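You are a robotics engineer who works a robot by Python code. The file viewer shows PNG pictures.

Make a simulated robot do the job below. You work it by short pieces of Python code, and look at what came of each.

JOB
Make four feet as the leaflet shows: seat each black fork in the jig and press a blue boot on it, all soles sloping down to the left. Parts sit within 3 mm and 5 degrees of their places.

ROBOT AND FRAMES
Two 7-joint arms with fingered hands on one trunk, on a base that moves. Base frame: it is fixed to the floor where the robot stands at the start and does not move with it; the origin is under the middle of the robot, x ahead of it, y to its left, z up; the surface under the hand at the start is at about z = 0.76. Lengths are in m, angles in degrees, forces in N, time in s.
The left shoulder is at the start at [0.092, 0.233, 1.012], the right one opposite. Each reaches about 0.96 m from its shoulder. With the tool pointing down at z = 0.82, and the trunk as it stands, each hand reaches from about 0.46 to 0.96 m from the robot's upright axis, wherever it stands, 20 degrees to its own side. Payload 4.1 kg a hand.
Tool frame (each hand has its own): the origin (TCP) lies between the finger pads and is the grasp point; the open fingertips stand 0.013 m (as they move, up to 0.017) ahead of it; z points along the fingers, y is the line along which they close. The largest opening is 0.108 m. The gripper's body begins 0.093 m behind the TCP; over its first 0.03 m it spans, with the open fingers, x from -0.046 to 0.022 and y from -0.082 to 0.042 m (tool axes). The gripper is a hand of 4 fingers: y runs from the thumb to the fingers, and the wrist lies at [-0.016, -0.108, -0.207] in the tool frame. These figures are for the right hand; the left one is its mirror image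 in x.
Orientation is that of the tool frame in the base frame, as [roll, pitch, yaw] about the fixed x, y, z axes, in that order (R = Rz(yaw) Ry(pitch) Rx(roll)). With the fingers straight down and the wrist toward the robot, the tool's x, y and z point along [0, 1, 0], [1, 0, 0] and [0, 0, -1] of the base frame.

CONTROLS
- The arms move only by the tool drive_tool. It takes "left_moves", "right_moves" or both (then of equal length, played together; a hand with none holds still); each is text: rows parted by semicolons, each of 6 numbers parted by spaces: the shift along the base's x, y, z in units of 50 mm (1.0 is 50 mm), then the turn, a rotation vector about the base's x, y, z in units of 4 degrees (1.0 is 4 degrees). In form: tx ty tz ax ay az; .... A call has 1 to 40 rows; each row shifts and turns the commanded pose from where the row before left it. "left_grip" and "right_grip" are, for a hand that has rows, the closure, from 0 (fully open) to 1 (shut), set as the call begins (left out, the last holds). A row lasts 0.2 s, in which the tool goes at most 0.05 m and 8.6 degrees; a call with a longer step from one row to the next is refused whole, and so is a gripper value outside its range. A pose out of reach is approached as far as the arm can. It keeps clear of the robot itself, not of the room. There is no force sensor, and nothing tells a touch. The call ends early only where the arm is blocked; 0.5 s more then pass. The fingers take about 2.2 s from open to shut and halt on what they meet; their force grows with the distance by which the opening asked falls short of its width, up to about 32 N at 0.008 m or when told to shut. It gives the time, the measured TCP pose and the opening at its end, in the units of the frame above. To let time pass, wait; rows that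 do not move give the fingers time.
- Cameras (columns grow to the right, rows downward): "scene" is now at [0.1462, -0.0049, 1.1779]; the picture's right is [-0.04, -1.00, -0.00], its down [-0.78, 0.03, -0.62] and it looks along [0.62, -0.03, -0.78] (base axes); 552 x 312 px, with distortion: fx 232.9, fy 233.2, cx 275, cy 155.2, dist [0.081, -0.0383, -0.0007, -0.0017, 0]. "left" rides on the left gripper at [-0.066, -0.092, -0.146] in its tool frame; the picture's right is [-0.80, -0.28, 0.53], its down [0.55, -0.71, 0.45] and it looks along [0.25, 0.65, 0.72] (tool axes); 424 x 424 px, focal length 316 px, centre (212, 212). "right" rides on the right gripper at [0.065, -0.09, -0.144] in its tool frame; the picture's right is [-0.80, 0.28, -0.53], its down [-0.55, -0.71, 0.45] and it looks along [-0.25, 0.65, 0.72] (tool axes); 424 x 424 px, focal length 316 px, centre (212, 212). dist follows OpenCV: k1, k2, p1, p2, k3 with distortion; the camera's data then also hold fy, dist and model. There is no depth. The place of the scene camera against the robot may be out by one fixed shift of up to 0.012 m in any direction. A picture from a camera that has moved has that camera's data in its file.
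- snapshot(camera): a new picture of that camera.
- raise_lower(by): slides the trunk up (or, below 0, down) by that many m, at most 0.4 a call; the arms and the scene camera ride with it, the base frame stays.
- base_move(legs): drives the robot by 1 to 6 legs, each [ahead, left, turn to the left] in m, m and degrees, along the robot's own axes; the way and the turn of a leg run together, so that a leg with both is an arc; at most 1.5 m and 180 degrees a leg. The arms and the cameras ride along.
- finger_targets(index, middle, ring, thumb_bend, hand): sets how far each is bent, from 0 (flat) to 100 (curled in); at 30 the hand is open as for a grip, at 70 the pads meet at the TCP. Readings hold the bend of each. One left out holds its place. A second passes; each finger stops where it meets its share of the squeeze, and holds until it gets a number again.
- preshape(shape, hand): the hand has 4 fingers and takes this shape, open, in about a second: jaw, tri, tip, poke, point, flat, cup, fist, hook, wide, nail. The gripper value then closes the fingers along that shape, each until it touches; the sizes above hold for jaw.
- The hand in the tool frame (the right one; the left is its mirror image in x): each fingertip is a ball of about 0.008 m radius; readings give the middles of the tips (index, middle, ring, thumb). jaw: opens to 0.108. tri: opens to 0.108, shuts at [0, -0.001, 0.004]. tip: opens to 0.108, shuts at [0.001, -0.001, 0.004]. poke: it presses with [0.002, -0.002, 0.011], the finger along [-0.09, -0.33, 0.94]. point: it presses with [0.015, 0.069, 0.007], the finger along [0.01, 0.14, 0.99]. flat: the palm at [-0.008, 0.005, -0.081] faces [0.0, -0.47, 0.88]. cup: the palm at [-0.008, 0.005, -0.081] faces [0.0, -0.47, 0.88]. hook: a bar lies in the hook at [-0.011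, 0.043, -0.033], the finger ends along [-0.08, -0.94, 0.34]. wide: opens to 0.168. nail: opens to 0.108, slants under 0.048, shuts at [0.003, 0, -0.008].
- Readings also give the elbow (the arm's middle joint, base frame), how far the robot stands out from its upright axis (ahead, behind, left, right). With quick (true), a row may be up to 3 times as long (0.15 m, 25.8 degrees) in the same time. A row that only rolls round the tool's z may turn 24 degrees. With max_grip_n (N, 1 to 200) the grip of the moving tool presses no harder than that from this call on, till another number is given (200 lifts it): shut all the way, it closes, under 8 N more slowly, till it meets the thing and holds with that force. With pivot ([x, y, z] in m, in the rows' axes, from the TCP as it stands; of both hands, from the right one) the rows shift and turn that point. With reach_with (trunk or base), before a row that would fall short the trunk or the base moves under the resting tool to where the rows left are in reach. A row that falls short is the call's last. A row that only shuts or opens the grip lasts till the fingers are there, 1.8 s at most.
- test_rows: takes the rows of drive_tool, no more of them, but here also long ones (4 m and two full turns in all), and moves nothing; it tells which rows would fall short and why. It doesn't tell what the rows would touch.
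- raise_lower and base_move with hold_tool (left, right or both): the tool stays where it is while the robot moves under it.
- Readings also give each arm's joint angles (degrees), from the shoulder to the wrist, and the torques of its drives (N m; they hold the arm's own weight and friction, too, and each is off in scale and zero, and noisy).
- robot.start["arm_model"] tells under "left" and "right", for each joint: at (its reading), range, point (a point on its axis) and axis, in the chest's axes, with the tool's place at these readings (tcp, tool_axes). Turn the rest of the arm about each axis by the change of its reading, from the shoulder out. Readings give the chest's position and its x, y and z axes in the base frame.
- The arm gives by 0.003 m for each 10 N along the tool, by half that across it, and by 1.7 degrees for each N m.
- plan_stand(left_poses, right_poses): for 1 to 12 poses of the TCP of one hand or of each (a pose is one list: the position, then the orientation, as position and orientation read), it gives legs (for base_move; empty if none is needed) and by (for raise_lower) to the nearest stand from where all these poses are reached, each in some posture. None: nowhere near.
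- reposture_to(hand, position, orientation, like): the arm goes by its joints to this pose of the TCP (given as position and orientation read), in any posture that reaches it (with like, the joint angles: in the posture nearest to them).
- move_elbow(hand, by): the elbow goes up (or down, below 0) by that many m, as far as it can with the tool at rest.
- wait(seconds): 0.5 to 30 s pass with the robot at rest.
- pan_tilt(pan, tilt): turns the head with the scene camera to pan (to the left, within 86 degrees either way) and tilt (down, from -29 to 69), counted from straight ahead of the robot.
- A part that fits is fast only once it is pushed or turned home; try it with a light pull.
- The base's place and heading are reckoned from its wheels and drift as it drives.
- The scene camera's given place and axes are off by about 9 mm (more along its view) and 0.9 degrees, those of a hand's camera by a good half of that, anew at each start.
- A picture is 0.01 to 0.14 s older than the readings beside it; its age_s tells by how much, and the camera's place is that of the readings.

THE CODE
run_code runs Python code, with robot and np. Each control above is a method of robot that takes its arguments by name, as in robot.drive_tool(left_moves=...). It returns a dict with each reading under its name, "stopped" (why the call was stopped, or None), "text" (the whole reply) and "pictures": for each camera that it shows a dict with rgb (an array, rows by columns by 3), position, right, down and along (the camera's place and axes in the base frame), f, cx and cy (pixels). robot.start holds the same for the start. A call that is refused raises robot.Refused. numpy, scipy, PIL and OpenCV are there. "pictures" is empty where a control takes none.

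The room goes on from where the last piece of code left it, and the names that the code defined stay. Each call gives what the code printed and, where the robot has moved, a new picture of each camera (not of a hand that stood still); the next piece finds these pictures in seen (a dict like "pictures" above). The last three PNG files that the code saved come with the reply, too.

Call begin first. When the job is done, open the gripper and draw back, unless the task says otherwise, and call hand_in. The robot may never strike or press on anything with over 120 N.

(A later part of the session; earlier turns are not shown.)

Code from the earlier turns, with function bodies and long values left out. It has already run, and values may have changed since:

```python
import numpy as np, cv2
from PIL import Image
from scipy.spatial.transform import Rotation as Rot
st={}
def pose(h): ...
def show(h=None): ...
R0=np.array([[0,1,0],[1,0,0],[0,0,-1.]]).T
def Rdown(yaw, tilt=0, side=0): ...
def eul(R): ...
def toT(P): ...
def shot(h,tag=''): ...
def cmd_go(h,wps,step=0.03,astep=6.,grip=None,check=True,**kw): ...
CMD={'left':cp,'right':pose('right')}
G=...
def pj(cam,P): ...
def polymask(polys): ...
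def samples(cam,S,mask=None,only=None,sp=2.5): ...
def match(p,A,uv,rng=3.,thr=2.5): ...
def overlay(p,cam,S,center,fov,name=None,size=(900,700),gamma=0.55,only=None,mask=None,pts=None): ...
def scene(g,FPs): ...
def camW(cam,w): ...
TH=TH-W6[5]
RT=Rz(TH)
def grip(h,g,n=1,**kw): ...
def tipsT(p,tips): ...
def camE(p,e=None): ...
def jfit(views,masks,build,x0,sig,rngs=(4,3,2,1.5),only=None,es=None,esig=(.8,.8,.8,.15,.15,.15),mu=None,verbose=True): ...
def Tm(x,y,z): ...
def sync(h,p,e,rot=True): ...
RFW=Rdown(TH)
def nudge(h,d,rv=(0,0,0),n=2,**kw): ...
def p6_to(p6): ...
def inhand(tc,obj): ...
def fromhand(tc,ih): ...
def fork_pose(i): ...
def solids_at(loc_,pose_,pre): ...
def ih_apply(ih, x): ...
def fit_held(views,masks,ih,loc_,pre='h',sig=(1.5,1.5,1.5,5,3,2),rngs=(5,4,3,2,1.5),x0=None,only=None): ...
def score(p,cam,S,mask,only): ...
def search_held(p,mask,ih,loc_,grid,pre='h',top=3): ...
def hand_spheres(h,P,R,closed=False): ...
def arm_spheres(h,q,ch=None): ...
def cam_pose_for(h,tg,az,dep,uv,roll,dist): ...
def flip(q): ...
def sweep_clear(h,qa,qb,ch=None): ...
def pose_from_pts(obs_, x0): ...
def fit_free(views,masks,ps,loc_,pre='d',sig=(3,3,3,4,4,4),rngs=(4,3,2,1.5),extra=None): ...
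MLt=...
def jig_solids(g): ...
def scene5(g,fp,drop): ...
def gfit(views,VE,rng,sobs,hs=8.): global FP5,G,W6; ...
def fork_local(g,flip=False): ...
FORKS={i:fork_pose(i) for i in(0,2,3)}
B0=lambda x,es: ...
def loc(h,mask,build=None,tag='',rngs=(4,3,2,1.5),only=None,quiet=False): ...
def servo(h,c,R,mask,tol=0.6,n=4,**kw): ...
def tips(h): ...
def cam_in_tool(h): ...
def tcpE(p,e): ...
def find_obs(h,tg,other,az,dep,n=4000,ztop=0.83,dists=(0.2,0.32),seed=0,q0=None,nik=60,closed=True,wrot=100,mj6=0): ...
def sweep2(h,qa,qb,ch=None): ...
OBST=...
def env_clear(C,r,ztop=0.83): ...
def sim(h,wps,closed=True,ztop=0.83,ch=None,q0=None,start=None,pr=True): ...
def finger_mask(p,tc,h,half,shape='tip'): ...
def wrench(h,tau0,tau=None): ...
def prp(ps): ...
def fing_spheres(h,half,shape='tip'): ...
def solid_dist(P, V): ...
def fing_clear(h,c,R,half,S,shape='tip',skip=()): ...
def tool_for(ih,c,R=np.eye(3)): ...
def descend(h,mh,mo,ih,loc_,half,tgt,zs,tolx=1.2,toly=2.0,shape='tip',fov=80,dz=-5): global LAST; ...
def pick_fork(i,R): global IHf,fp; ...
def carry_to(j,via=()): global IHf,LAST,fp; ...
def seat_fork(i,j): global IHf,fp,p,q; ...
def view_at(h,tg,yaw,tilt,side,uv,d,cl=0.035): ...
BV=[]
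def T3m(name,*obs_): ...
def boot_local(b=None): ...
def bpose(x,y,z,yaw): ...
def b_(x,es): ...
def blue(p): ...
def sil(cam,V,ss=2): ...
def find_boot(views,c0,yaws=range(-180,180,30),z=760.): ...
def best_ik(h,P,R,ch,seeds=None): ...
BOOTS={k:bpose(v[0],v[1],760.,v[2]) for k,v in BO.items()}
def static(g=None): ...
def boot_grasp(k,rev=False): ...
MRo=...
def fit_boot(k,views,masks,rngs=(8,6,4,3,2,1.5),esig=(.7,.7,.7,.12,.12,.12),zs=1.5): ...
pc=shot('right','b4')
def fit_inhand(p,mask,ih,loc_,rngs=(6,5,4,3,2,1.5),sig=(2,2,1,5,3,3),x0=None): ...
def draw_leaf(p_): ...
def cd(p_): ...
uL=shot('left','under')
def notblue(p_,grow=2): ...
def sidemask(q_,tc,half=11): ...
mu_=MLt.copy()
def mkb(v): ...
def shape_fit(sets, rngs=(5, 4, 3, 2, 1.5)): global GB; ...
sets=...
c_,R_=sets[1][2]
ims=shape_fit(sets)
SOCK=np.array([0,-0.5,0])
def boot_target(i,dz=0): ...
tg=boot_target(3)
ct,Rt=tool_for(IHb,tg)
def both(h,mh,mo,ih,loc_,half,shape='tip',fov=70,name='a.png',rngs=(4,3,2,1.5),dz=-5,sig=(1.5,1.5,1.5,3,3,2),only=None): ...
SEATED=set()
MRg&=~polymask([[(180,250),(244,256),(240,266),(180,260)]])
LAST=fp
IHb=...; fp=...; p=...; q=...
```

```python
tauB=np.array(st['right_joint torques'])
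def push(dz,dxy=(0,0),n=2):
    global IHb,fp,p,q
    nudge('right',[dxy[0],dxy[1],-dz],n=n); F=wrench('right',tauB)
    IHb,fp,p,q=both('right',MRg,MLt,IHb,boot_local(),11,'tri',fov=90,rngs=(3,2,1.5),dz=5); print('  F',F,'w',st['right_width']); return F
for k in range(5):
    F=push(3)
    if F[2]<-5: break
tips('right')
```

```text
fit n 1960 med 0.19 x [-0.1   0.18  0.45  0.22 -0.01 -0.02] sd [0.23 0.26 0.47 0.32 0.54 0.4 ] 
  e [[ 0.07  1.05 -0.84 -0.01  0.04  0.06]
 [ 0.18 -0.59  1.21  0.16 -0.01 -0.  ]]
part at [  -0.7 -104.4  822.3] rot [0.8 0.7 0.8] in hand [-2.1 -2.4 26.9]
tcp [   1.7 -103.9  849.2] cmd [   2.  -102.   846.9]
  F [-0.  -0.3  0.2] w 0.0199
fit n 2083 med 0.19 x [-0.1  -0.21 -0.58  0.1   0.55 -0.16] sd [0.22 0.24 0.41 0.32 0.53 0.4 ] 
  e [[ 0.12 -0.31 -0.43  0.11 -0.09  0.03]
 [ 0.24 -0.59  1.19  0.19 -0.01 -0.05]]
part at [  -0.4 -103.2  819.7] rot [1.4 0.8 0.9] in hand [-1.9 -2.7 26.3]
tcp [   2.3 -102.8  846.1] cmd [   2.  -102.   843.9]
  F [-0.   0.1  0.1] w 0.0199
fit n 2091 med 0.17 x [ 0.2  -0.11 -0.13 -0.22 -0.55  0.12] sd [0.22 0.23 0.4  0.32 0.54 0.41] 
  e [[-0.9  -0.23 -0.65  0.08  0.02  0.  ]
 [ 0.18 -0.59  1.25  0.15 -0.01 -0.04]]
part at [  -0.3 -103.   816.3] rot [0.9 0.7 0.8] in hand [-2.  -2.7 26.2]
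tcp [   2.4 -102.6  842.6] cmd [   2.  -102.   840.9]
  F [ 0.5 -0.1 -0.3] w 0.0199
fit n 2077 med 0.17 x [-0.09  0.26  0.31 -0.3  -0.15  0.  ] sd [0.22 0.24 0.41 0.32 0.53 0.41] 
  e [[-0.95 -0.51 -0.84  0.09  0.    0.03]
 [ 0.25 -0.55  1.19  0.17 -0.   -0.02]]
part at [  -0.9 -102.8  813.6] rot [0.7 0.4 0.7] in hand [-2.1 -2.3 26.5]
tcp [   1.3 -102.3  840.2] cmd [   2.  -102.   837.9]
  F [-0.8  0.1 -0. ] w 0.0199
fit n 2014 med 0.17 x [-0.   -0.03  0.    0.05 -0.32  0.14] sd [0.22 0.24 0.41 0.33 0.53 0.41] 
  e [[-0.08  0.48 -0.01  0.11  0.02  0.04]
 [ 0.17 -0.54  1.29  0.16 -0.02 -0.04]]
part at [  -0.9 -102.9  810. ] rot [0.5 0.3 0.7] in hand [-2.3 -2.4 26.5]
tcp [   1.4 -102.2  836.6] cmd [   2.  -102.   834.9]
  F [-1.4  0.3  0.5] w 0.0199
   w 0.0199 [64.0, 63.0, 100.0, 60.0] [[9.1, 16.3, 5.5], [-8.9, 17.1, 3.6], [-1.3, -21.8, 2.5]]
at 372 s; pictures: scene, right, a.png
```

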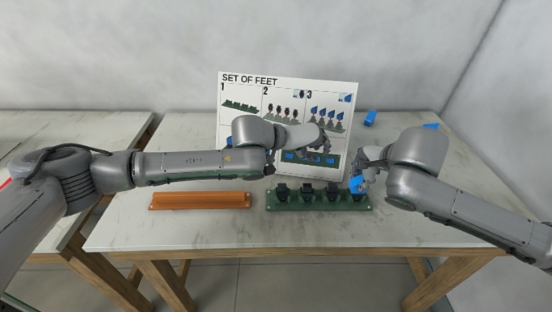

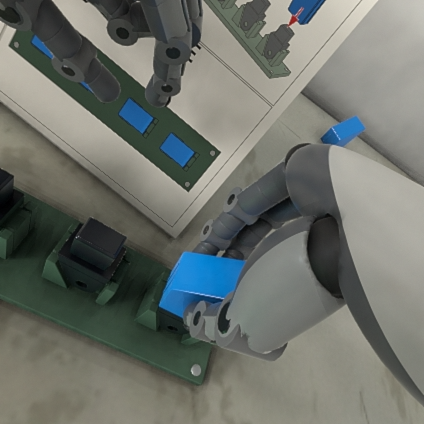

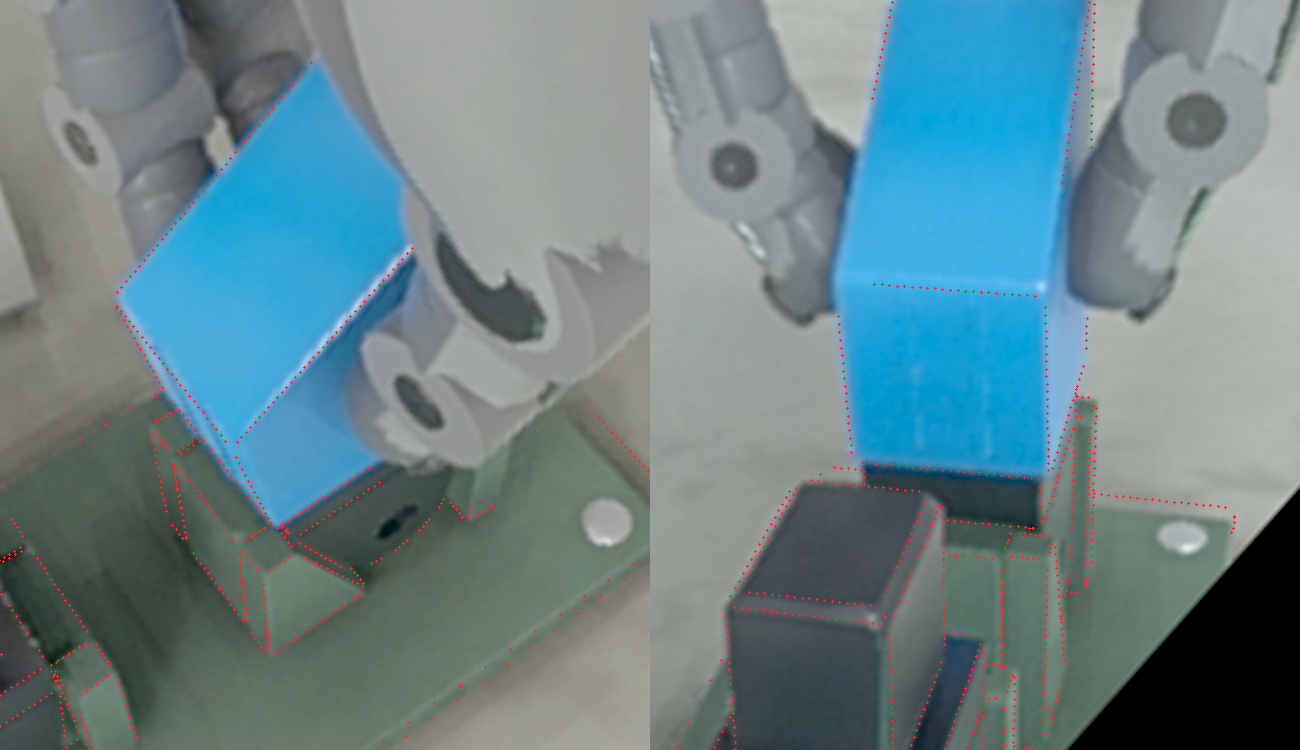

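```python
grip('right',1.0,max_grip_n=24); tips('right')
for k in range(4):
    F=push(3)
    if F[2]<-22: break
tips('right')
```

```text
w 0.0184 [64.0, 64.0, 100.0, 60.0] [[9.4, 14.6, 4.8], [-8.9, 17.1, 3.6], [-1.4, -20.7, 3.0]]
fit n 2002 med 0.18 x [ 0.12  0.01 -0.45 -0.08 -1.2  -0.06] sd [0.22 0.23 0.4  0.32 0.52 0.41] 
  e [[-0.85 -0.46 -0.26  0.11  0.02  0.02]
 [ 0.14 -0.43  1.38  0.14 -0.   -0.02]]
part at [  -0.7 -103.2  809.3] rot [-0.7  0.2  0.8] in hand [-2.7 -2.3 26. ]
tcp [   1.6 -102.   835.4] cmd [   2.  -102.   831.9]
  F [-0.5 -1.  -3.2] w 0.0187
fit n 1939 med 0.19 x [ 0.03 -0.02 -0.03 -0.15 -0.63  0.24] sd [0.24 0.24 0.41 0.32 0.57 0.41] 
  e [[ 0.32 -0.35 -0.47  0.1  -0.08  0.  ]
 [ 0.47 -0.58  1.29 -0.03  0.03 -0.05]]
part at [  -0.3 -103.3  808.5] rot [-1.3  0.2  0.6] in hand [-3.  -2.3 25.9]
tcp [   2.  -102.   834.6] cmd [   2.  -102.   828.9]
  F [ 0.1 -0.9 -8.5] w 0.0187
fit n 1952 med 0.19 x [-0.05  0.08 -0.02  0.3  -0.05 -0.08] sd [0.24 0.24 0.41 0.33 0.57 0.42] 
  e [[-0.84 -0.19 -0.49  0.11  0.03  0.08]
 [ 0.51 -0.5   1.3  -0.01  0.01 -0.07]]
part at [  -0.1 -103.3  808.4] rot [-1.4  0.4  0.6] in hand [-3.  -2.3 25.9]
tcp [   2.2 -101.9  834.4] cmd [   2.  -102.   825.9]
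  F [  0.5   0.  -13.3] w 0.0197
fit n 2058 med 0.19 x [-0.13 -0.32 -0.83  0.07  0.38 -0.08] sd [0.21 0.23 0.4  0.32 0.52 0.41] 
  e [[ 0.07  0.59 -0.59  0.13 -0.05 -0.  ]
 [ 0.17 -0.7   1.12  0.12 -0.01  0.04]]
part at [  -0.2 -103.1  808.9] rot [-1.   0.4  0.7] in hand [-3.  -2.7 25.1]
tcp [   2.4 -101.7  834.1] cmd [   2.  -102.   822.9]
  F [  1.2   0.4 -17.7] w 0.0197
   w 0.0197 [65.0, 65.0, 100.0, 58.0] [[8.9, 15.2, 4.1], [-9.6, 17.0, 3.4], [-0.8, -20.8, 2.3]]
at 377 s; pictures: scene, a.png
```

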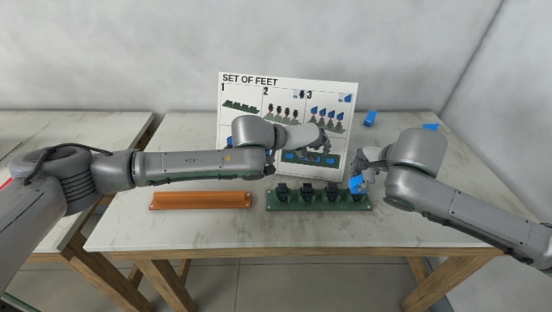

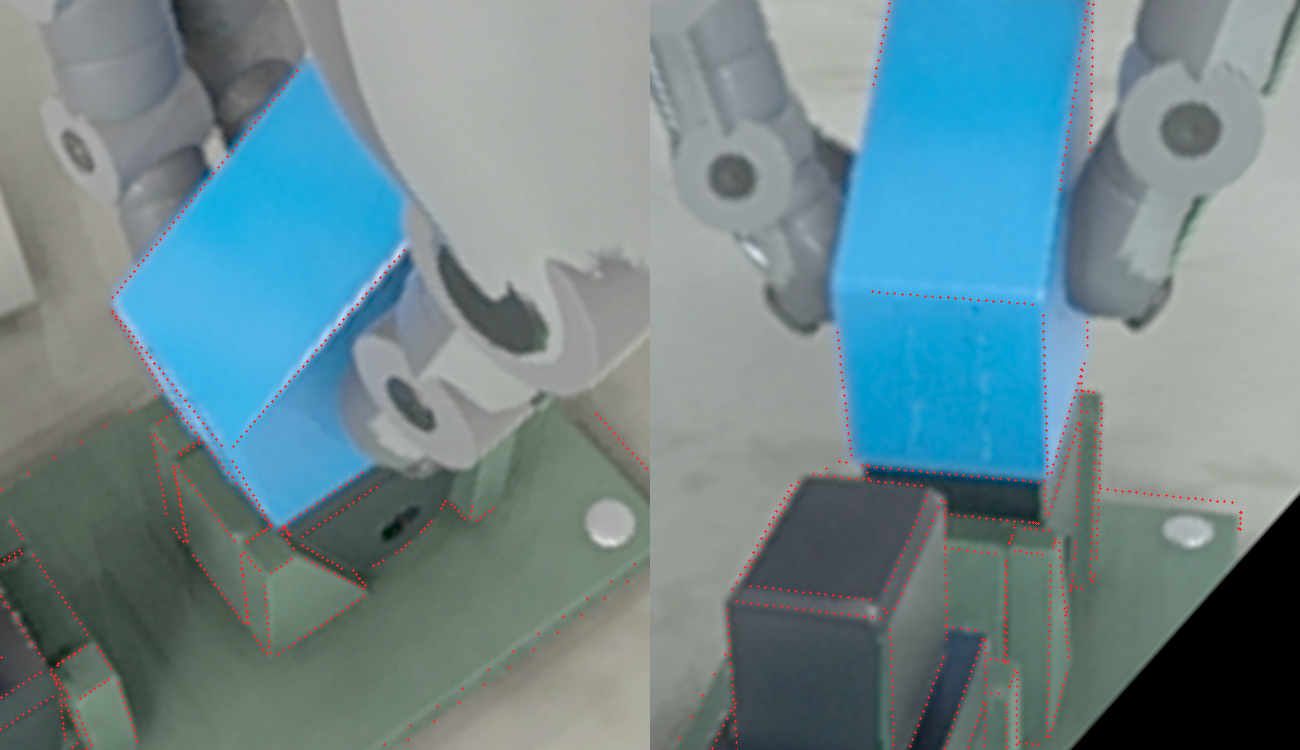

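```python
F=push(-10,n=4)
F=push(-6,n=3)
a=overlay(p,camE(p,p['e']),None,[0,-103,808],70,size=(650,650))['rgb']; b=overlay(q,camE(q,q['e']),None,[0,-103,808],70,size=(650,650))['rgb']
Image.fromarray(np.hstack([a,b])).save('b.png')
```

```text
fit n 1998 med 0.18 x [ 0.07 -0.12  0.67 -0.42  0.64 -0.25] sd [0.21 0.23 0.4  0.32 0.51 0.41] 
  e [[-0.63  0.09 -0.67  0.14  0.04  0.01]
 [ 0.55 -0.96  0.87  0.07 -0.01  0.09]]
part at [  -0.5 -103.3  809.7] rot [-0.4  0.3  0.9] in hand [-2.7 -2.6 25.8]
tcp [   2.2 -102.2  835.6] cmd [   2.  -102.   832.9]
  F [-2.1 -0.3 -0.6] w 0.0195
fit n 1990 med 0.18 x [ 0.15 -0.14 -0.15 -0.4   0.71 -0.05] sd [0.21 0.23 0.4  0.31 0.51 0.41] 
  e [[-1.52  0.06 -0.46  0.11  0.03  0.02]
 [ 0.46 -0.38  1.02 -0.   -0.01  0.09]]
part at [  -0.6 -102.9  814.6] rot [ 0.3 -0.1  0.9] in hand [-2.2 -2.6 25.7]
tcp [   2.  -102.3  840.3] cmd [   2.  -102.   838.9]
  F [-1.2 -0.   0.6] w 0.019
at 379 s; pictures: scene, right, a.png, b.png
```

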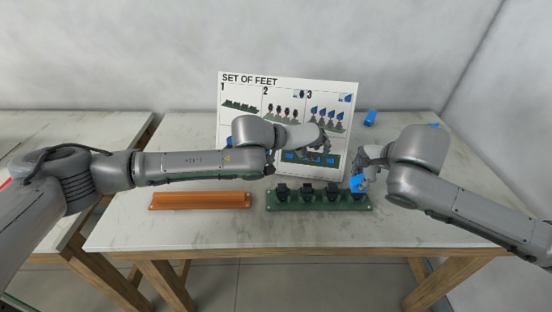

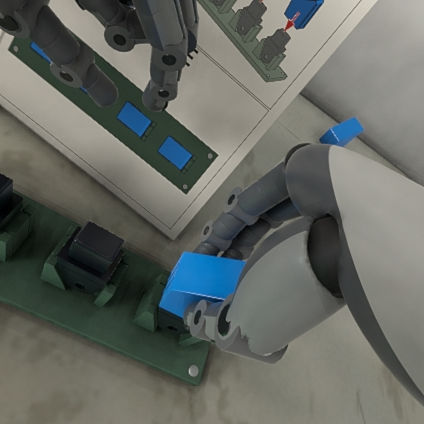

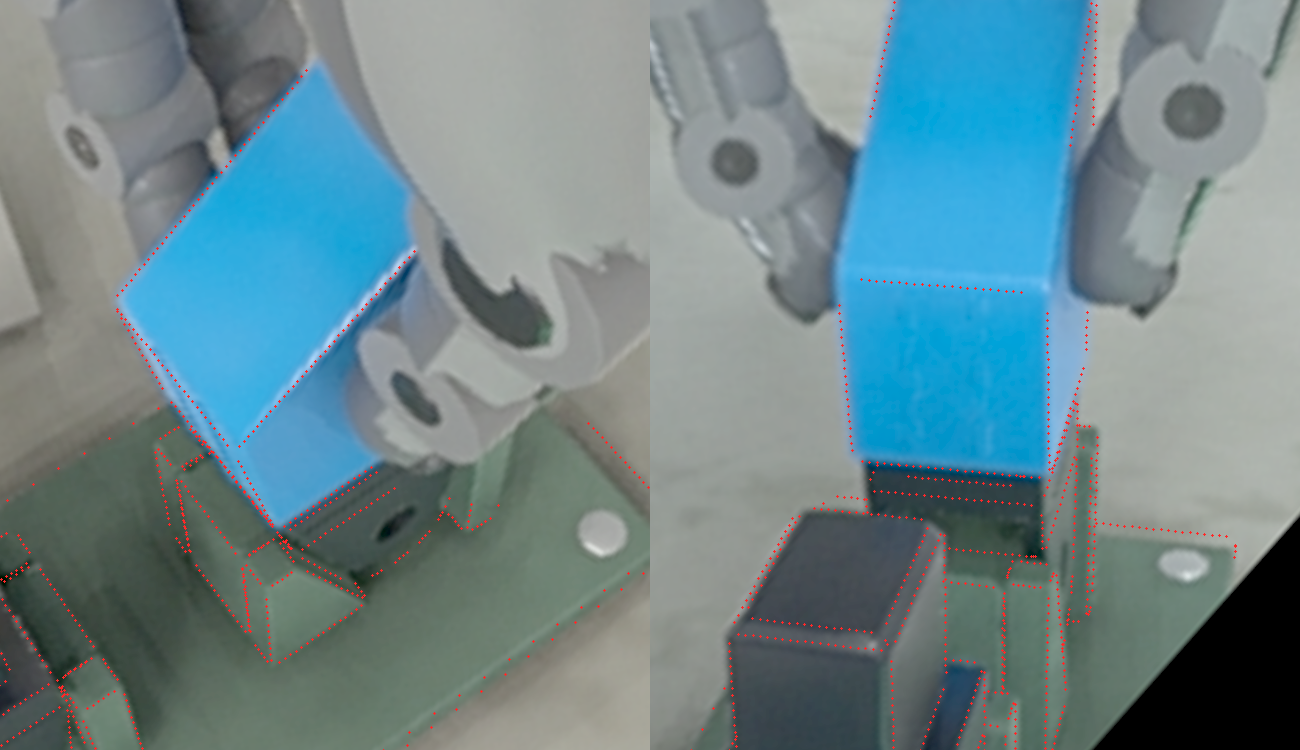

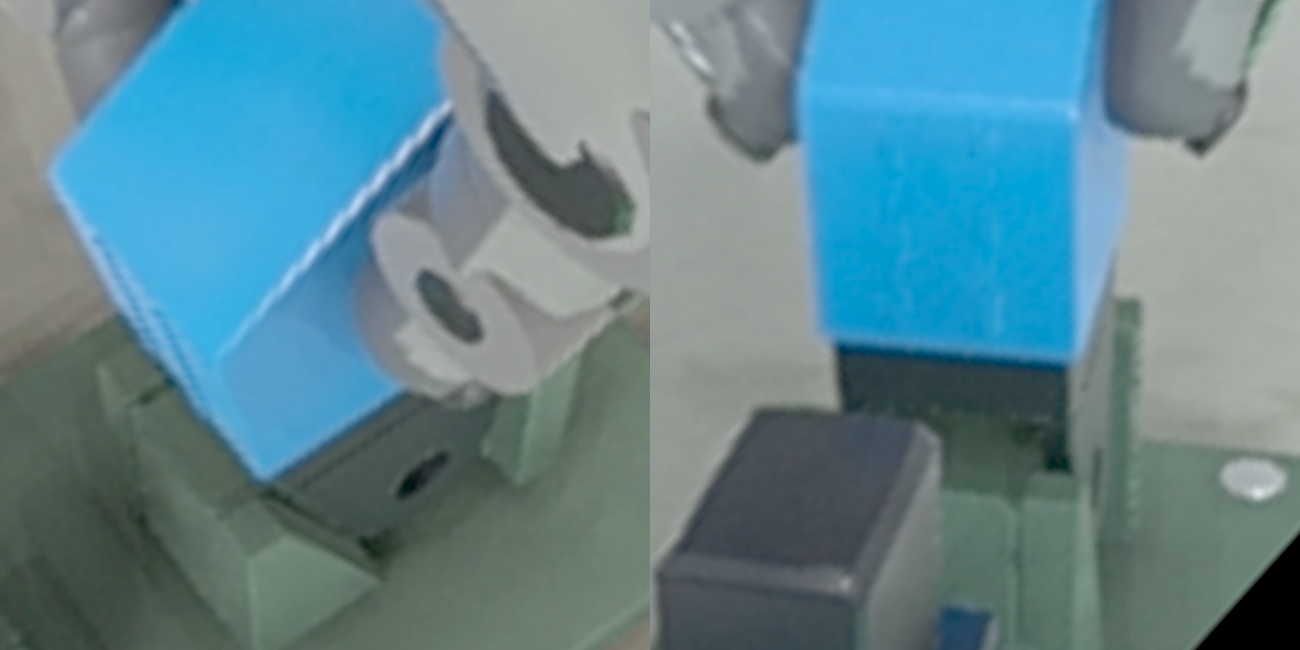

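```python
F=push(6,dxy=(0.3,-0.3),n=3); F=push(4)
def release_boot(k,i):
    global p,q
    nudge('right',[0,0,3],n=2); grip('right',0.56); tips('right')
    nudge('right',[0,0,55],n=6)
    p=shot('right','seated'); q=shot('left','seated')
    ps,S=fit_free([p,q],[MRo,MLt|finger_mask(q,tcpE(p,np.zeros(6)),'right',23,'tri')],fp,boot_local(),rngs=(3,2,1.5))
    prp(ps); BOOTS[k]=ps; SEATED.add(k); CMD['right']=(Tm(*tcpE(p,p['e'])[0]),RT@tcpE(p,p['e'])[1])
    a=overlay(p,camE(p,p['e']),S,ps[0]+[0,0,12],110,size=(650,750),mask=MRo)['rgb']; b=overlay(q,camE(q,q['e']),S,ps[0]+[0,0,12],110,size=(650,750))['rgb']
    Image.fromarray(np.hstack([a,b])).save('a.png')
release_boot('b4',3)
```

```text
fit n 1971 med 0.19 x [-0.12  0.13  0.37  0.32 -0.77 -0.18] sd [0.21 0.23 0.41 0.32 0.5  0.4 ] 
  e [[ 0.3  -0.58 -0.54  0.09  0.03  0.  ]
 [ 0.31 -0.39  1.05 -0.01 -0.02  0.05]]
part at [  -0.4 -103.3  809.3] rot [-0.5  0.1  1.1] in hand [-2.7 -2.6 26. ]
tcp [   2.1 -102.3  835.5] cmd [   2.3 -102.3  832.9]
  F [-0.7 -0.7 -1.7] w 0.0186
fit n 2001 med 0.19 x [ 0.06 -0.11 -0.66  0.18 -0.24  0.12] sd [0.21 0.24 0.4  0.32 0.52 0.41] 
  e [[-1.08  0.36 -0.15  0.15  0.03  0.09]
 [ 0.39 -0.7   1.03  0.06 -0.01  0.07]]
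part at [  -0.4 -103.4  809.1] rot [-0.7  0.3  1. ] in hand [-2.7 -2.8 25.3]
tcp [   2.4 -102.3  834.6] cmd [   2.3 -102.3  828.9]
  F [ 0.8  0.1 -8.5] w 0.0191
   w 0.0476 [52.0, 53.0, 96.0, 52.0] [[8.6, 31.0, 4.1], [-10.6, 31.0, 4.7], [-3.1, -32.7, 3.3]]
fit n 2040 med 0.18 x [-0.09  0.03 -0.07  0.49  0.04 -0.21] sd [0.17 0.29 0.31 0.47 0.28 0.32] 
  e [[ 0.22  0.53 -0.37  0.12 -0.1   0.01]
 [ 0.53 -0.51  0.89  0.09  0.06  0.09]]
pose [  -0.5 -103.4  809. ] [-0.2  0.3  0.8]
at 385 s; pictures: scene, right, a.png
```

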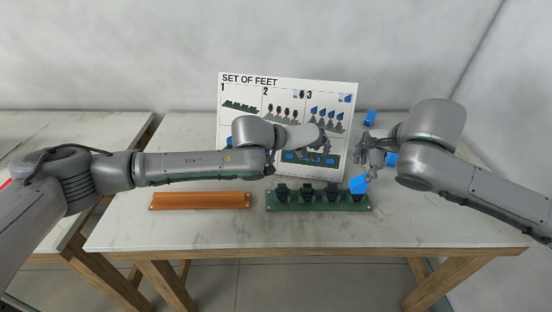

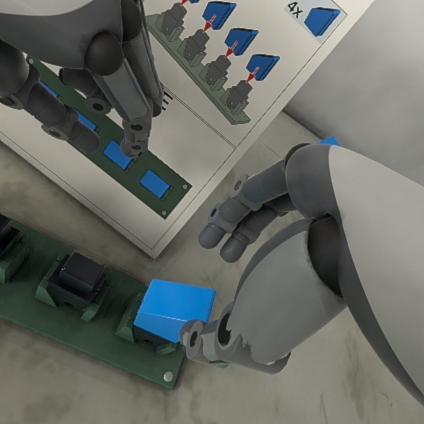

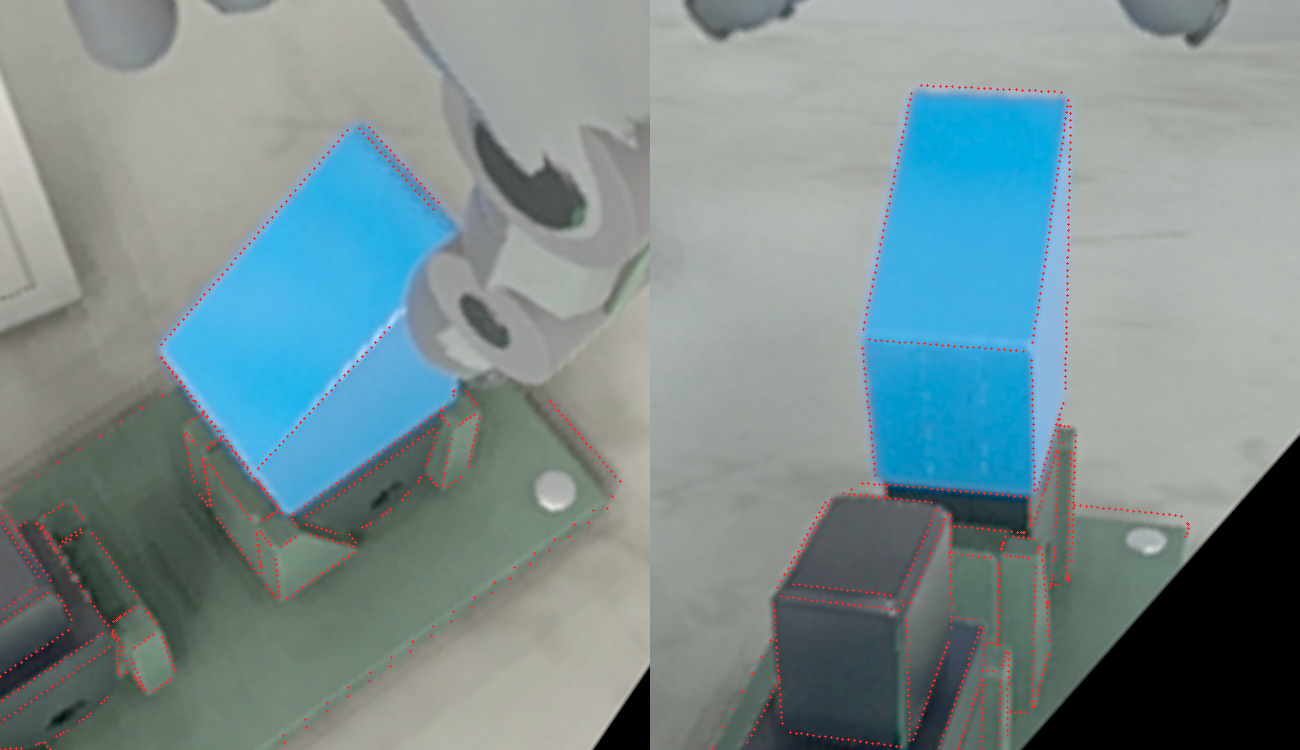

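```python
cl=toT(CMD['left'][0])*1000
cmd_go('left',[(Tm(cl[0],cl[1]+70,cl[2]),None)],step=0.02)
def hover_and_grasp(k,rev=False,zt=905,via=(),force=15,prior=()):
    global IHb,pc
    OBST.pop(k,None)
    c,Rl=boot_grasp(k,rev); cr=toT(CMD['right'][0])*1000
    wps=[(Tm(cr[0],cr[1],max(zt,cr[2])),None)]+list(via)+[(Tm(c[0],c[1],880),RT@Rl)]
    cmd_go('right',wps,step=0.025,astep=6,grip=0.56); show('right')
    pa=shot('right',k); pa['mask']=MRo
    yw=np.degrees(np.arctan2(BOOTS[k][1][1,0],BOOTS[k][1][0,0]))
    x=find_boot([pa]+list(prior),BOOTS[k][0],yaws=[yw]); print('moved',np.round(x-np.r_[BOOTS[k][0][:2],yw],1)); BOOTS[k]=bpose(x[0],x[1],760.5,x[2])
    fit_boot(k,[pa],[MRo]); c,Rl=boot_grasp(k,rev); CMD['right']=(Tm(*pa['c']),RT@pa['R'])
    cmd_go('right',[(Tm(c[0],c[1],838),RT@Rl)],step=0.012)
    pb=shot('right',k); fit_boot(k,[pa,pb],[MRo]*2,rngs=(5,4,3,2,1.5)); c,Rl=boot_grasp(k,rev)
    if np.abs((c-pb['c'])[:2]).max()>5: raise RuntimeError('off')
    nudge('right',c-pb['c'],n=7)
    pc=shot('right',k); S=fit_boot(k,[pa,pb,pc],[MRo]*3,rngs=(4,3,2,1.5)); c,Rl=boot_grasp(k,rev); print('off',np.round(pc['c']-c,1))
    a=overlay(pc,camE(pc,pc['e']),S,BOOTS[k][0]+[0,0,28],90,size=(500,500),gamma=0.8,mask=MRo)['rgb']
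    IHb=inhand((pc['c'],pc['R']),BOOTS[k]); CMD['right']=(Tm(*pc['c']),RT@pc['R'])
    if np.abs(pc['c']-c).max()>4: raise RuntimeError('off')
    if np.abs(pc['c']-c).max()>1.8:
        nudge('right',c-pc['c']); IHb=inhand((c,pc['R']),BOOTS[k])
    grip('right',1.0,max_grip_n=force); tips('right'); BOOTS.pop(k)
    pd=shot('right',k); IHb,b=fit_inhand(pd,MRg,IHb,boot_local())
    nudge('right',[0,0,12],n=3); pe=shot('right',k); tips('right'); IHb,c_=fit_inhand(pe,MRg,IHb,boot_local())
    Image.fromarray(np.hstack([a,b,c_])).save('a.png')
c,Rl=boot_grasp('b3',True); ob=OBST.pop('b3')
sim('right',[(Tm(0,-200,905),RFW),(Tm(c[0],c[1],880),RT@Rl),(Tm(*c),None),(Tm(120,-300,800),Rdown(TH+145)),(Tm(120,-300,880),None),(Tm(120,-300,880),Rdown(TH+55)),(Tm(120,-300,880),Rdown(TH-35)),(Tm(120,-300,785),None)],ztop=0.866)
```

```text
left T [ 72.4  66.6 875.1] err [-1.2 -1.   1. ] [-0.11 -0.11  0.25] w 0.0166
  seg hand clr 0.016 arm clr 0.108 err 0.0000 j6 -86..-81 [ 32.  68. -29. 129.  48. -81.  55.]
  seg hand clr 0.068 arm clr 0.107 err 0.0000 j6 -90..-66 [ 64.  48. -31.  47.  95. -90. -69.]
  seg hand clr 0.009 arm clr 0.166 err 0.0000 j6 -88..-85 [ 61.  42. -33.  36.  94. -85. -80.]
  seg hand clr 0.012 arm clr 0.156 err 0.0280 j6 -111..-92 [  72.   36.  -53.   21.   91. -111. -146.]
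  seg hand clr 0.065 arm clr 0.159 err 0.0243 j6 -113..-113 [  82.   40.  -80.   22.  116. -113. -145.]
  seg hand clr 0.105 arm clr 0.141 err 0.0194 j6 -113..-107 [  80.   13.   87.   55.  -33. -108.  -98.]
  seg hand clr 0.105 arm clr 0.152 err 0.0000 j6 -104..-63 [ 85. -11.  93.  81. -63. -63. -22.]
  seg hand clr 0.010 arm clr 0.087 err 0.0000 j6 -61..-56 [ 77. -12.  94.  78. -58. -56. -21.]
at 386 s; pictures: scene, left
```

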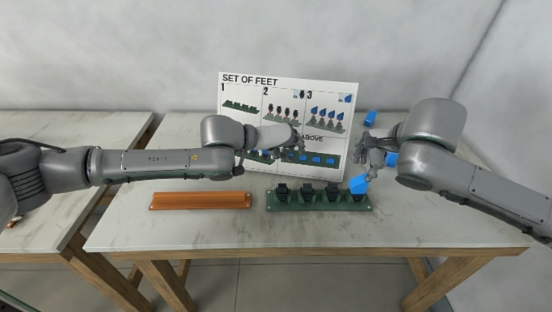

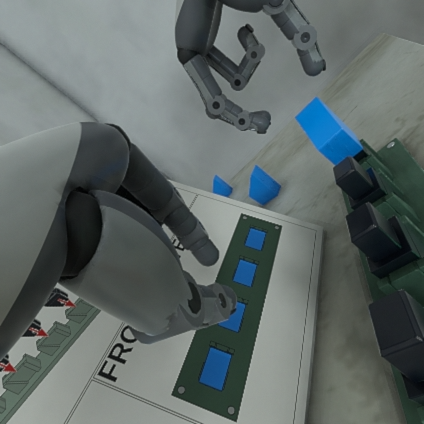

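```python
SP=(0,-290)
wps=[(Tm(0,-200,905),RFW),(Tm(c[0],c[1],880),RT@Rl),(Tm(*c),None),(Tm(c[0],c[1],810),None),(Tm(*SP,810),Rdown(TH+105)),(Tm(*SP,810),Rdown(TH+150)),(Tm(*SP,785),None),(Tm(*SP,880),None),(Tm(*SP,880),Rdown(TH+60)),(Tm(*SP,880),Rdown(TH-30)),(Tm(*SP,785),None)]
sim('right',wps,ztop=0.866)
```

```text
seg hand clr 0.016 arm clr 0.108 err 0.0000 j6 -86..-81 [ 32.  68. -29. 129.  48. -81.  55.]
  seg hand clr 0.068 arm clr 0.107 err 0.0000 j6 -90..-66 [ 64.  48. -31.  47.  95. -90. -69.]
  seg hand clr 0.009 arm clr 0.166 err 0.0000 j6 -88..-85 [ 61.  42. -33.  36.  94. -85. -80.]
  seg hand clr 0.035 arm clr 0.169 err 0.0000 j6 -86..-86 [ 61.  44. -32.  41.  94. -86. -76.]
  seg hand clr 0.035 arm clr 0.137 err 0.0000 j6 -96..-88 [ 42.  62. -30.  80. 108. -96. -84.]
  seg hand clr 0.035 arm clr 0.147 err 0.0000 j6 -112..-102 [  57.   58.  -51.   72.  108. -112. -123.]
  seg hand clr 0.010 arm clr 0.167 err 0.0000 j6 -111..-111 [  56.   57.  -52.   70.  107. -111. -125.]
  seg hand clr 0.042 arm clr 0.165 err 0.0000 j6 -113..-113 [  66.   64.  -58.   75.  117. -113. -121.]
  seg hand clr 0.104 arm clr 0.085 err 0.0000 j6 -108..-53 [ 54.  87. -58. 102. 118. -53. -43.]
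  seg hand clr 0.105 arm clr 0.076 err 0.0000 j6 -73..-35 [ 50.  86. -64. 126.  44. -73.  93.]
  seg hand clr 0.010 arm clr 0.085 err 0.0000 j6 -71..-68 [ 43.  79. -69. 120.  32. -68.  98.]
at 386 s; pictures: none, as the robot has not moved
```

```python
hover_and_grasp('b3',rev=True,zt=915,via=[(Tm(20,-220,915),RFW)],prior=BV[:2])
```

```text
right T [ 161.  -272.6  881.2] err [ 0.5 -0.5  1.2] [ 0.1  -0.03 -0.13] w 0.0479
right [0.6197, -0.2967, 0.8812] [179.9, 0.0, 175.3] w 0.0479 q [63.4, 50.0, -33.5, 50.4, 98.2, -88.9, -67.9] elb [0.2792, -0.4088, 1.0677]
base [-0.1881, -0.021, 9.2] chest [-0.1814, -0.0191, 1.1203] out [0.807, 0.289, 0.484, 0.564] t 391.2
3 views [(np.float64(0.042), array([ 158.8, -272.2, -105.1]))]
moved [-0.1  0.  -0.3]
fit n 163 med 0.08 x [-1.45 -0.44 -0.35 -0.21] sd [0.83 0.81 1.12 0.61] 
  e [[ 0.01  0.    0.08 -0.01 -0.02  0.  ]]
pose [ 157.4 -272.6  760.2] [   0.     0.  -105.3]
right T [ 156.5 -272.3  840.7] err [-2.5  0.3  2.7] [ 0.17 -0.15 -0.12] w 0.0479
fit n 320 med 0.10 x [0.02 0.06 0.5  0.02] sd [0.6  0.59 0.88 0.42] 
  e [[ 0.13  0.15  0.23 -0.   -0.03 -0.  ]
 [-0.13 -0.15 -0.26 -0.01 -0.03 -0.  ]]
pose [ 157.4 -272.6  760.7] [   0.     0.  -105.3]
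fit n 432 med 0.12 x [ 0.14 -0.03  0.74  0.21] sd [0.51 0.5  0.78 0.34] 
  e [[ 0.42  0.27  0.43 -0.   -0.04  0.01]
 [ 0.17 -0.05  0.02 -0.01 -0.04  0.01]
 [-0.6  -0.22 -0.64 -0.   -0.04 -0.01]]
pose [ 157.5 -272.6  761.4] [   0.     0.  -105.1]
off [0.4 0.3 0.2]
   w 0.0228 [64.0, 63.0, 96.0, 60.0] [[9.0, 16.3, 3.8], [-8.9, 17.0, 4.3], [-1.5, -21.5, 3.2]]
in hand [ 2.2 -2.4 24.8] rot [  -0.7    1.2 -176.5] d [ 0.2 -1.3  0.1  0.7  0.6  3.6] sd [0.3 0.5 0.8 0.6 0.4 0.6]
   w 0.0219 [63.0, 63.0, 100.0, 60.0] [[9.3, 15.9, 4.2], [-10.6, 17.7, 4.4], [-0.8, -20.7, 2.6]]
in hand [ 2.1 -2.1 24.4] rot [   0.7    2.6 -176.3] d [ 0.3  0.7 -0.3  0.9 -0.9  0.2] sd [0.3 0.5 0.8 0.5 0.4 0.7]
at 398 s; pictures: scene, right, a.png
```

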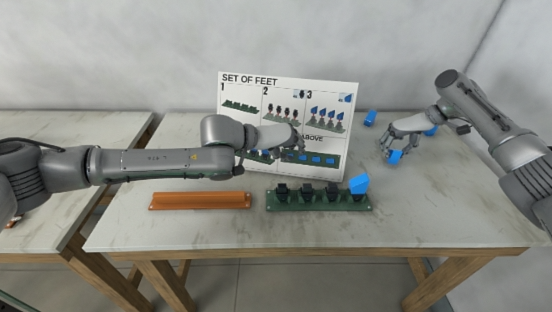

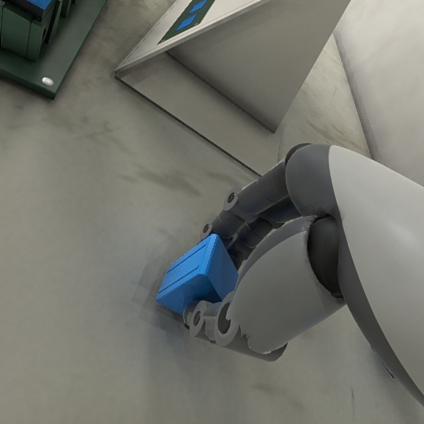

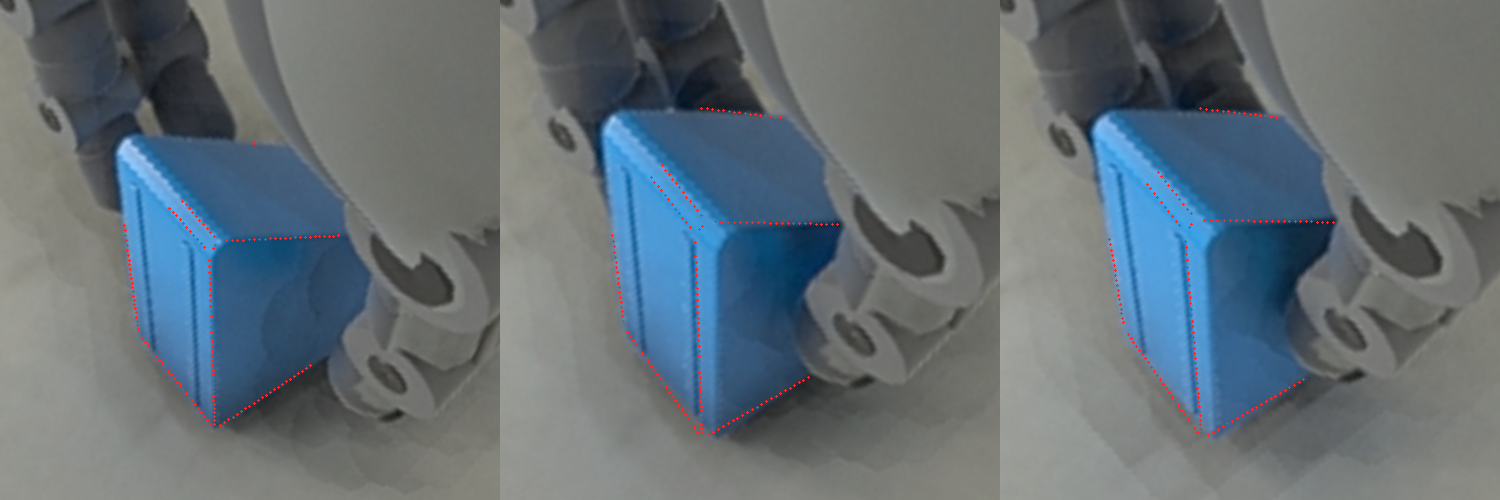

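```python
zg=pc['c'][2]; cr=toT(CMD['right'][0])*1000
cmd_go('right',[(Tm(cr[0],cr[1],812),None),(Tm(*SP,812),Rdown(TH+105)),(Tm(*SP,812),Rdown(TH+150))],step=0.015,astep=4); tips('right'); show('right')
tau0=np.array(st['right_joint torques'])
cmd_go('right',[(Tm(*SP,zg+5),None)],step=0.006); tau0=np.array(st['right_joint torques'])
for k in range(5):
    nudge('right',[0,0,-2],n=1); F=wrench('right',tau0); print(F,toT(pose('right')[0])*1000)
    if F[2]<-2.5: break
p=shot('right','put'); ps=fromhand(tcpE(p,np.zeros(6)),IHb); prp(ps)
```

```text
right T [  -0.7 -290.4  814.6] err [-0.7 -0.4  2.6] [ 0.37  0.25 -0.23] w 0.0212
   w 0.0212 [64.0, 63.0, 100.0, 60.0] [[9.3, 15.9, 4.2], [-10.6, 17.7, 4.4], [-0.8, -20.7, 2.6]]
right [0.4638, -0.343, 0.8146] [179.6, 0.2, -110.0] w 0.0212 q [58.8, 60.5, -54.3, 74.0, 111.5, -110.6, -122.5] elb [0.2423, -0.4695, 1.069]
base [-0.1881, -0.021, 9.2] chest [-0.1816, -0.0186, 1.118] out [0.754, 0.289, 0.484, 0.584] t 403.6
right T [  -1.4 -290.8  792.2] err [-1.4 -0.8  1.1] [ 0.3  -0.29 -0.23] w 0.0208
[0.1 0.1 0.8] [   0.2085 -290.6999  790.4   ]
[ 0.4 -0.1 -0.8] [   0.583  -289.7513  788.3   ]
[-0.5  0.3 -2.4] [   0.6746 -291.4953  787.5   ]
[ 0.6  1.3 -6.5] [   0.8892 -291.4324  787.2   ]
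pose [   2.1 -292.9  761.3] [  0.9  -1.6 -33.8]
at 408 s; pictures: scene, right
```

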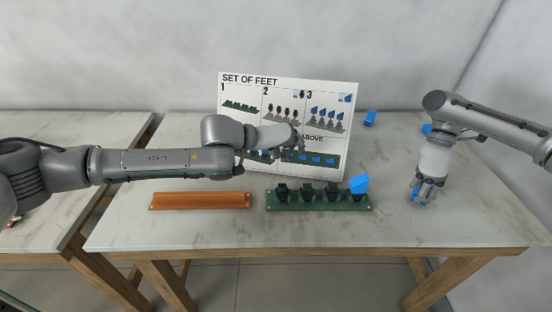

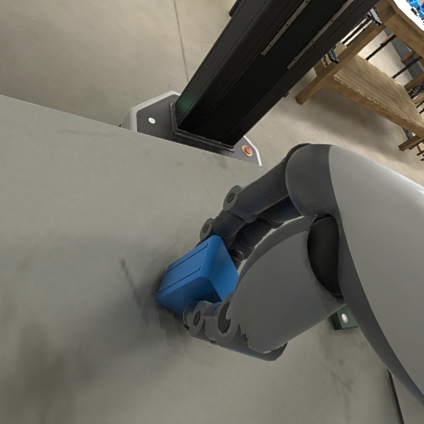

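```python
nudge('right',[0,0,2],n=1); grip('right',0.56); tips('right')
nudge('right',[0,0,70],n=6)
pp=shot('right','put'); pp['mask']=MRo
x=find_boot([pp],ps[0],yaws=[-31]); BOOTS['b3']=bpose(x[0],x[1],761,x[2])
CMD['right']=(Tm(*tcpE(pp,np.zeros(6))[0]),RT@tcpE(pp,np.zeros(6))[1])
hover_and_grasp('b3',zt=880,via=[(Tm(*SP,880),Rdown(TH+90)),(Tm(*SP,880),Rdown(TH+30))],prior=[pp])
```

```text
w 0.0468 [52.0, 52.0, 95.0, 52.0] [[9.7, 30.5, 4.0], [-8.4, 31.0, 3.5], [-2.2, -31.6, 3.8]]
1 views [(np.float64(0.029), array([   2.2, -292.9,  -26.2]))]
right T [   2.  -291.3  881.7] err [-1.3  0.4  1.7] [ 0.09 -0.04  0.17] w 0.0471
right [0.4666, -0.3434, 0.8817] [180.0, -0.1, 74.2] w 0.0471 q [57.9, 88.6, -74.9, 126.1, 43.3, -66.0, 92.7] elb [0.1246, -0.5707, 1.1684]
base [-0.1881, -0.021, 9.2] chest [-0.1808, -0.0189, 1.1256] out [0.693, 0.289, 0.484, 0.676] t 418.3
2 views [(np.float64(0.04), array([   2.8, -293.1,  -26.4]))]
moved [ 0.6 -0.2 -0.2]
fit n 150 med 0.17 x [ 0.26  0.05  0.69 -1.38] sd [0.77 0.87 1.12 0.72] 
  e [[-0.   -0.   -0.15 -0.01 -0.02  0.  ]]
pose [   3.1 -293.   761.2] [  0.    0.  -27.8]
right T [   3.9 -293.4  840.2] err [-0.3 -1.4  2.2] [-0.14 -0.04  0.05] w 0.0471
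fit n 311 med 0.17 x [ 0.44  0.48  0.07 -0.01] sd [0.54 0.62 0.84 0.48] 
  e [[ 0.4   0.35 -0.16  0.01 -0.03  0.  ]
 [-0.4  -0.36 -0.01 -0.02 -0.01 -0.  ]]
pose [   3.5 -292.6  761.3] [  0.    0.  -27.8]
fit n 419 med 0.14 x [-0.23 -0.1  -0.01  0.32] sd [0.46 0.53 0.78 0.39] 
  e [[ 0.19  0.25 -0.18  0.   -0.02  0.01]
 [-0.6  -0.43 -0.03 -0.03 -0.01  0.01]
 [ 0.41  0.18  0.05  0.01 -0.01 -0.01]]
pose [   3.3 -292.7  761.3] [  0.    0.  -27.5]
off [-0.5  0.9  0.2]
   w 0.0221 [64.0, 63.0, 98.0, 59.0] [[10.4, 16.7, 4.3], [-9.3, 16.7, 4.4], [-1.4, -21.7, 3.7]]
in hand [-2.9 -1.6 24.6] rot [ 0.2 -3.1  1. ] d [ 0.5 -1.8  0.   0.2 -3.3  1.2] sd [0.3 0.5 0.8 0.5 0.7 0.7]
   w 0.0214 [63.0, 63.0, 100.0, 59.0] [[9.9, 15.7, 4.7], [-9.3, 16.7, 4.4], [-1.4, -21.7, 3.7]]
in hand [-3.  -1.9 24.4] rot [-0.1 -4.6  0.9] d [ 0.5 -0.4 -0.1 -0.3 -1.5 -0.1] sd [0.3 0.5 0.8 0.5 0.7 0.7]
at 424 s; pictures: scene, right, a.png
```

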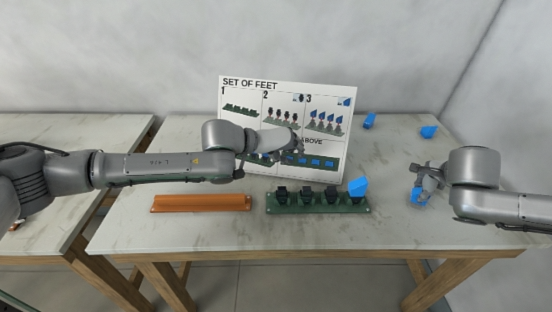

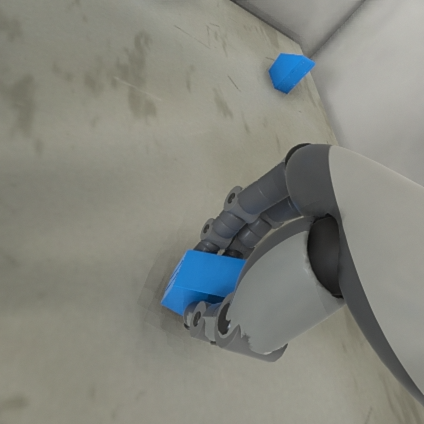

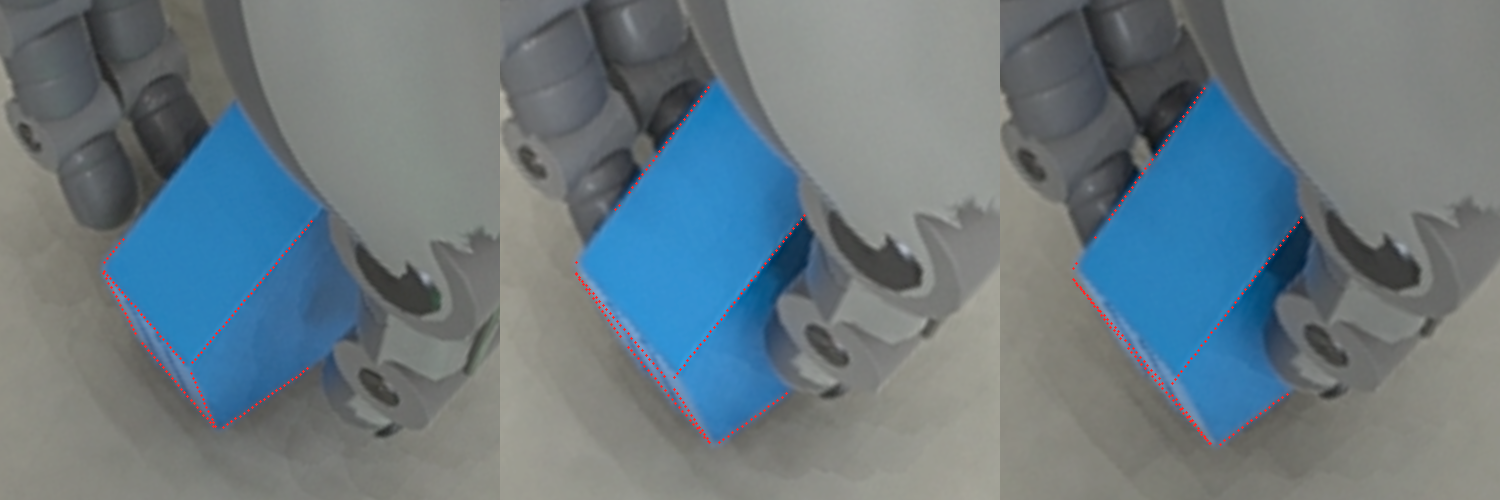

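```python
def carry_boot(i,via=(),dz=37):
    global IHb,fp,p,q,tg,LAST
    p=shot('right','chk'); CMD['right']=(Tm(*tcpE(p,np.zeros(6))[0]),RT@tcpE(p,np.zeros(6))[1])
    ih0=(IHb[0],R0.T)  # as if upright
    tg=boot_target(i); ct,Rt=tool_for(ih0,tg); cr=toT(CMD['right'][0])*1000
    cmd_go('right',[(Tm(cr[0],cr[1],max(cr[2],920)),None)]+list(via)+[(Tm(ct[0],ct[1],920),RT@Rt)],step=0.018,astep=4); tips('right')
    if st['right_width']<0.012: raise RuntimeError('lost')
    cmd_go('right',[(Tm(*(ct+[0,0,dz])),None)],step=0.008)
    IHb,fp,p,q=both('right',MRg,MLt,ih_apply(IHb,np.r_[0,0,0,-0.5*Rot.from_matrix(IHb[1]@R0).as_rotvec(degrees=True)]),boot_local(),11,'tri',fov=90,rngs=(6,5,4,3,2,1.5),dz=5,sig=(2,2,2,4,4,3)); LAST=fp; print('target',tg)
carry_boot(2); show()
```

```text
right T [  2.5 -32.3 921.5] err [ 0.9 -1.9  1.5] [ 0.1   0.1  -0.13] w 0.0214
   w 0.0214 [63.0, 63.0, 100.0, 59.0] [[9.9, 15.7, 4.7], [-9.3, 16.7, 4.4], [-1.4, -21.7, 3.7]]
right T [  1.7 -31.  871.2] err [ 0.1 -0.6  0.8] [ 0.2   0.1  -0.03] w 0.0214
fit n 2528 med 0.17 x [-0.35  0.31  0.76  0.88 -0.57 -0.89] sd [0.2  0.22 0.37 0.31 0.56 0.41] 
  e [[-0.69  0.73  0.08  0.05 -0.04  0.1 ]
 [-0.08 -0.39  1.27  0.04  0.06 -0.08]]
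part at [ -0.4 -33.1 845.1] rot [-2.6  1.   0.5] in hand [-2.7 -1.9 25.3]
tcp [  1.6 -30.5 870.3] cmd [  1.6 -30.5 870.4]
target [ -0.2768 -33.4713 808.9613]
left [0.4711, 0.0213, 0.8753] [148.8, -12.2, 25.7] w 0.0166 q [65.4, 44.3, -77.8, 105.4, 45.5, -12.1, 16.3] elb [0.156, 0.46, 1.0387]
right [0.42, -0.0873, 0.8712] [-179.9, -0.2, 100.2] w 0.0214 q [66.5, 61.9, -76.5, 132.3, 39.3, -79.1, 90.2] elb [0.25, -0.4608, 1.0986]
base [-0.1881, -0.021, 9.2] chest [-0.1813, -0.0178, 1.1184] out [0.693, 0.289, 0.485, 0.577] t 431.0
at 431 s; pictures: scene, right, a.png
```

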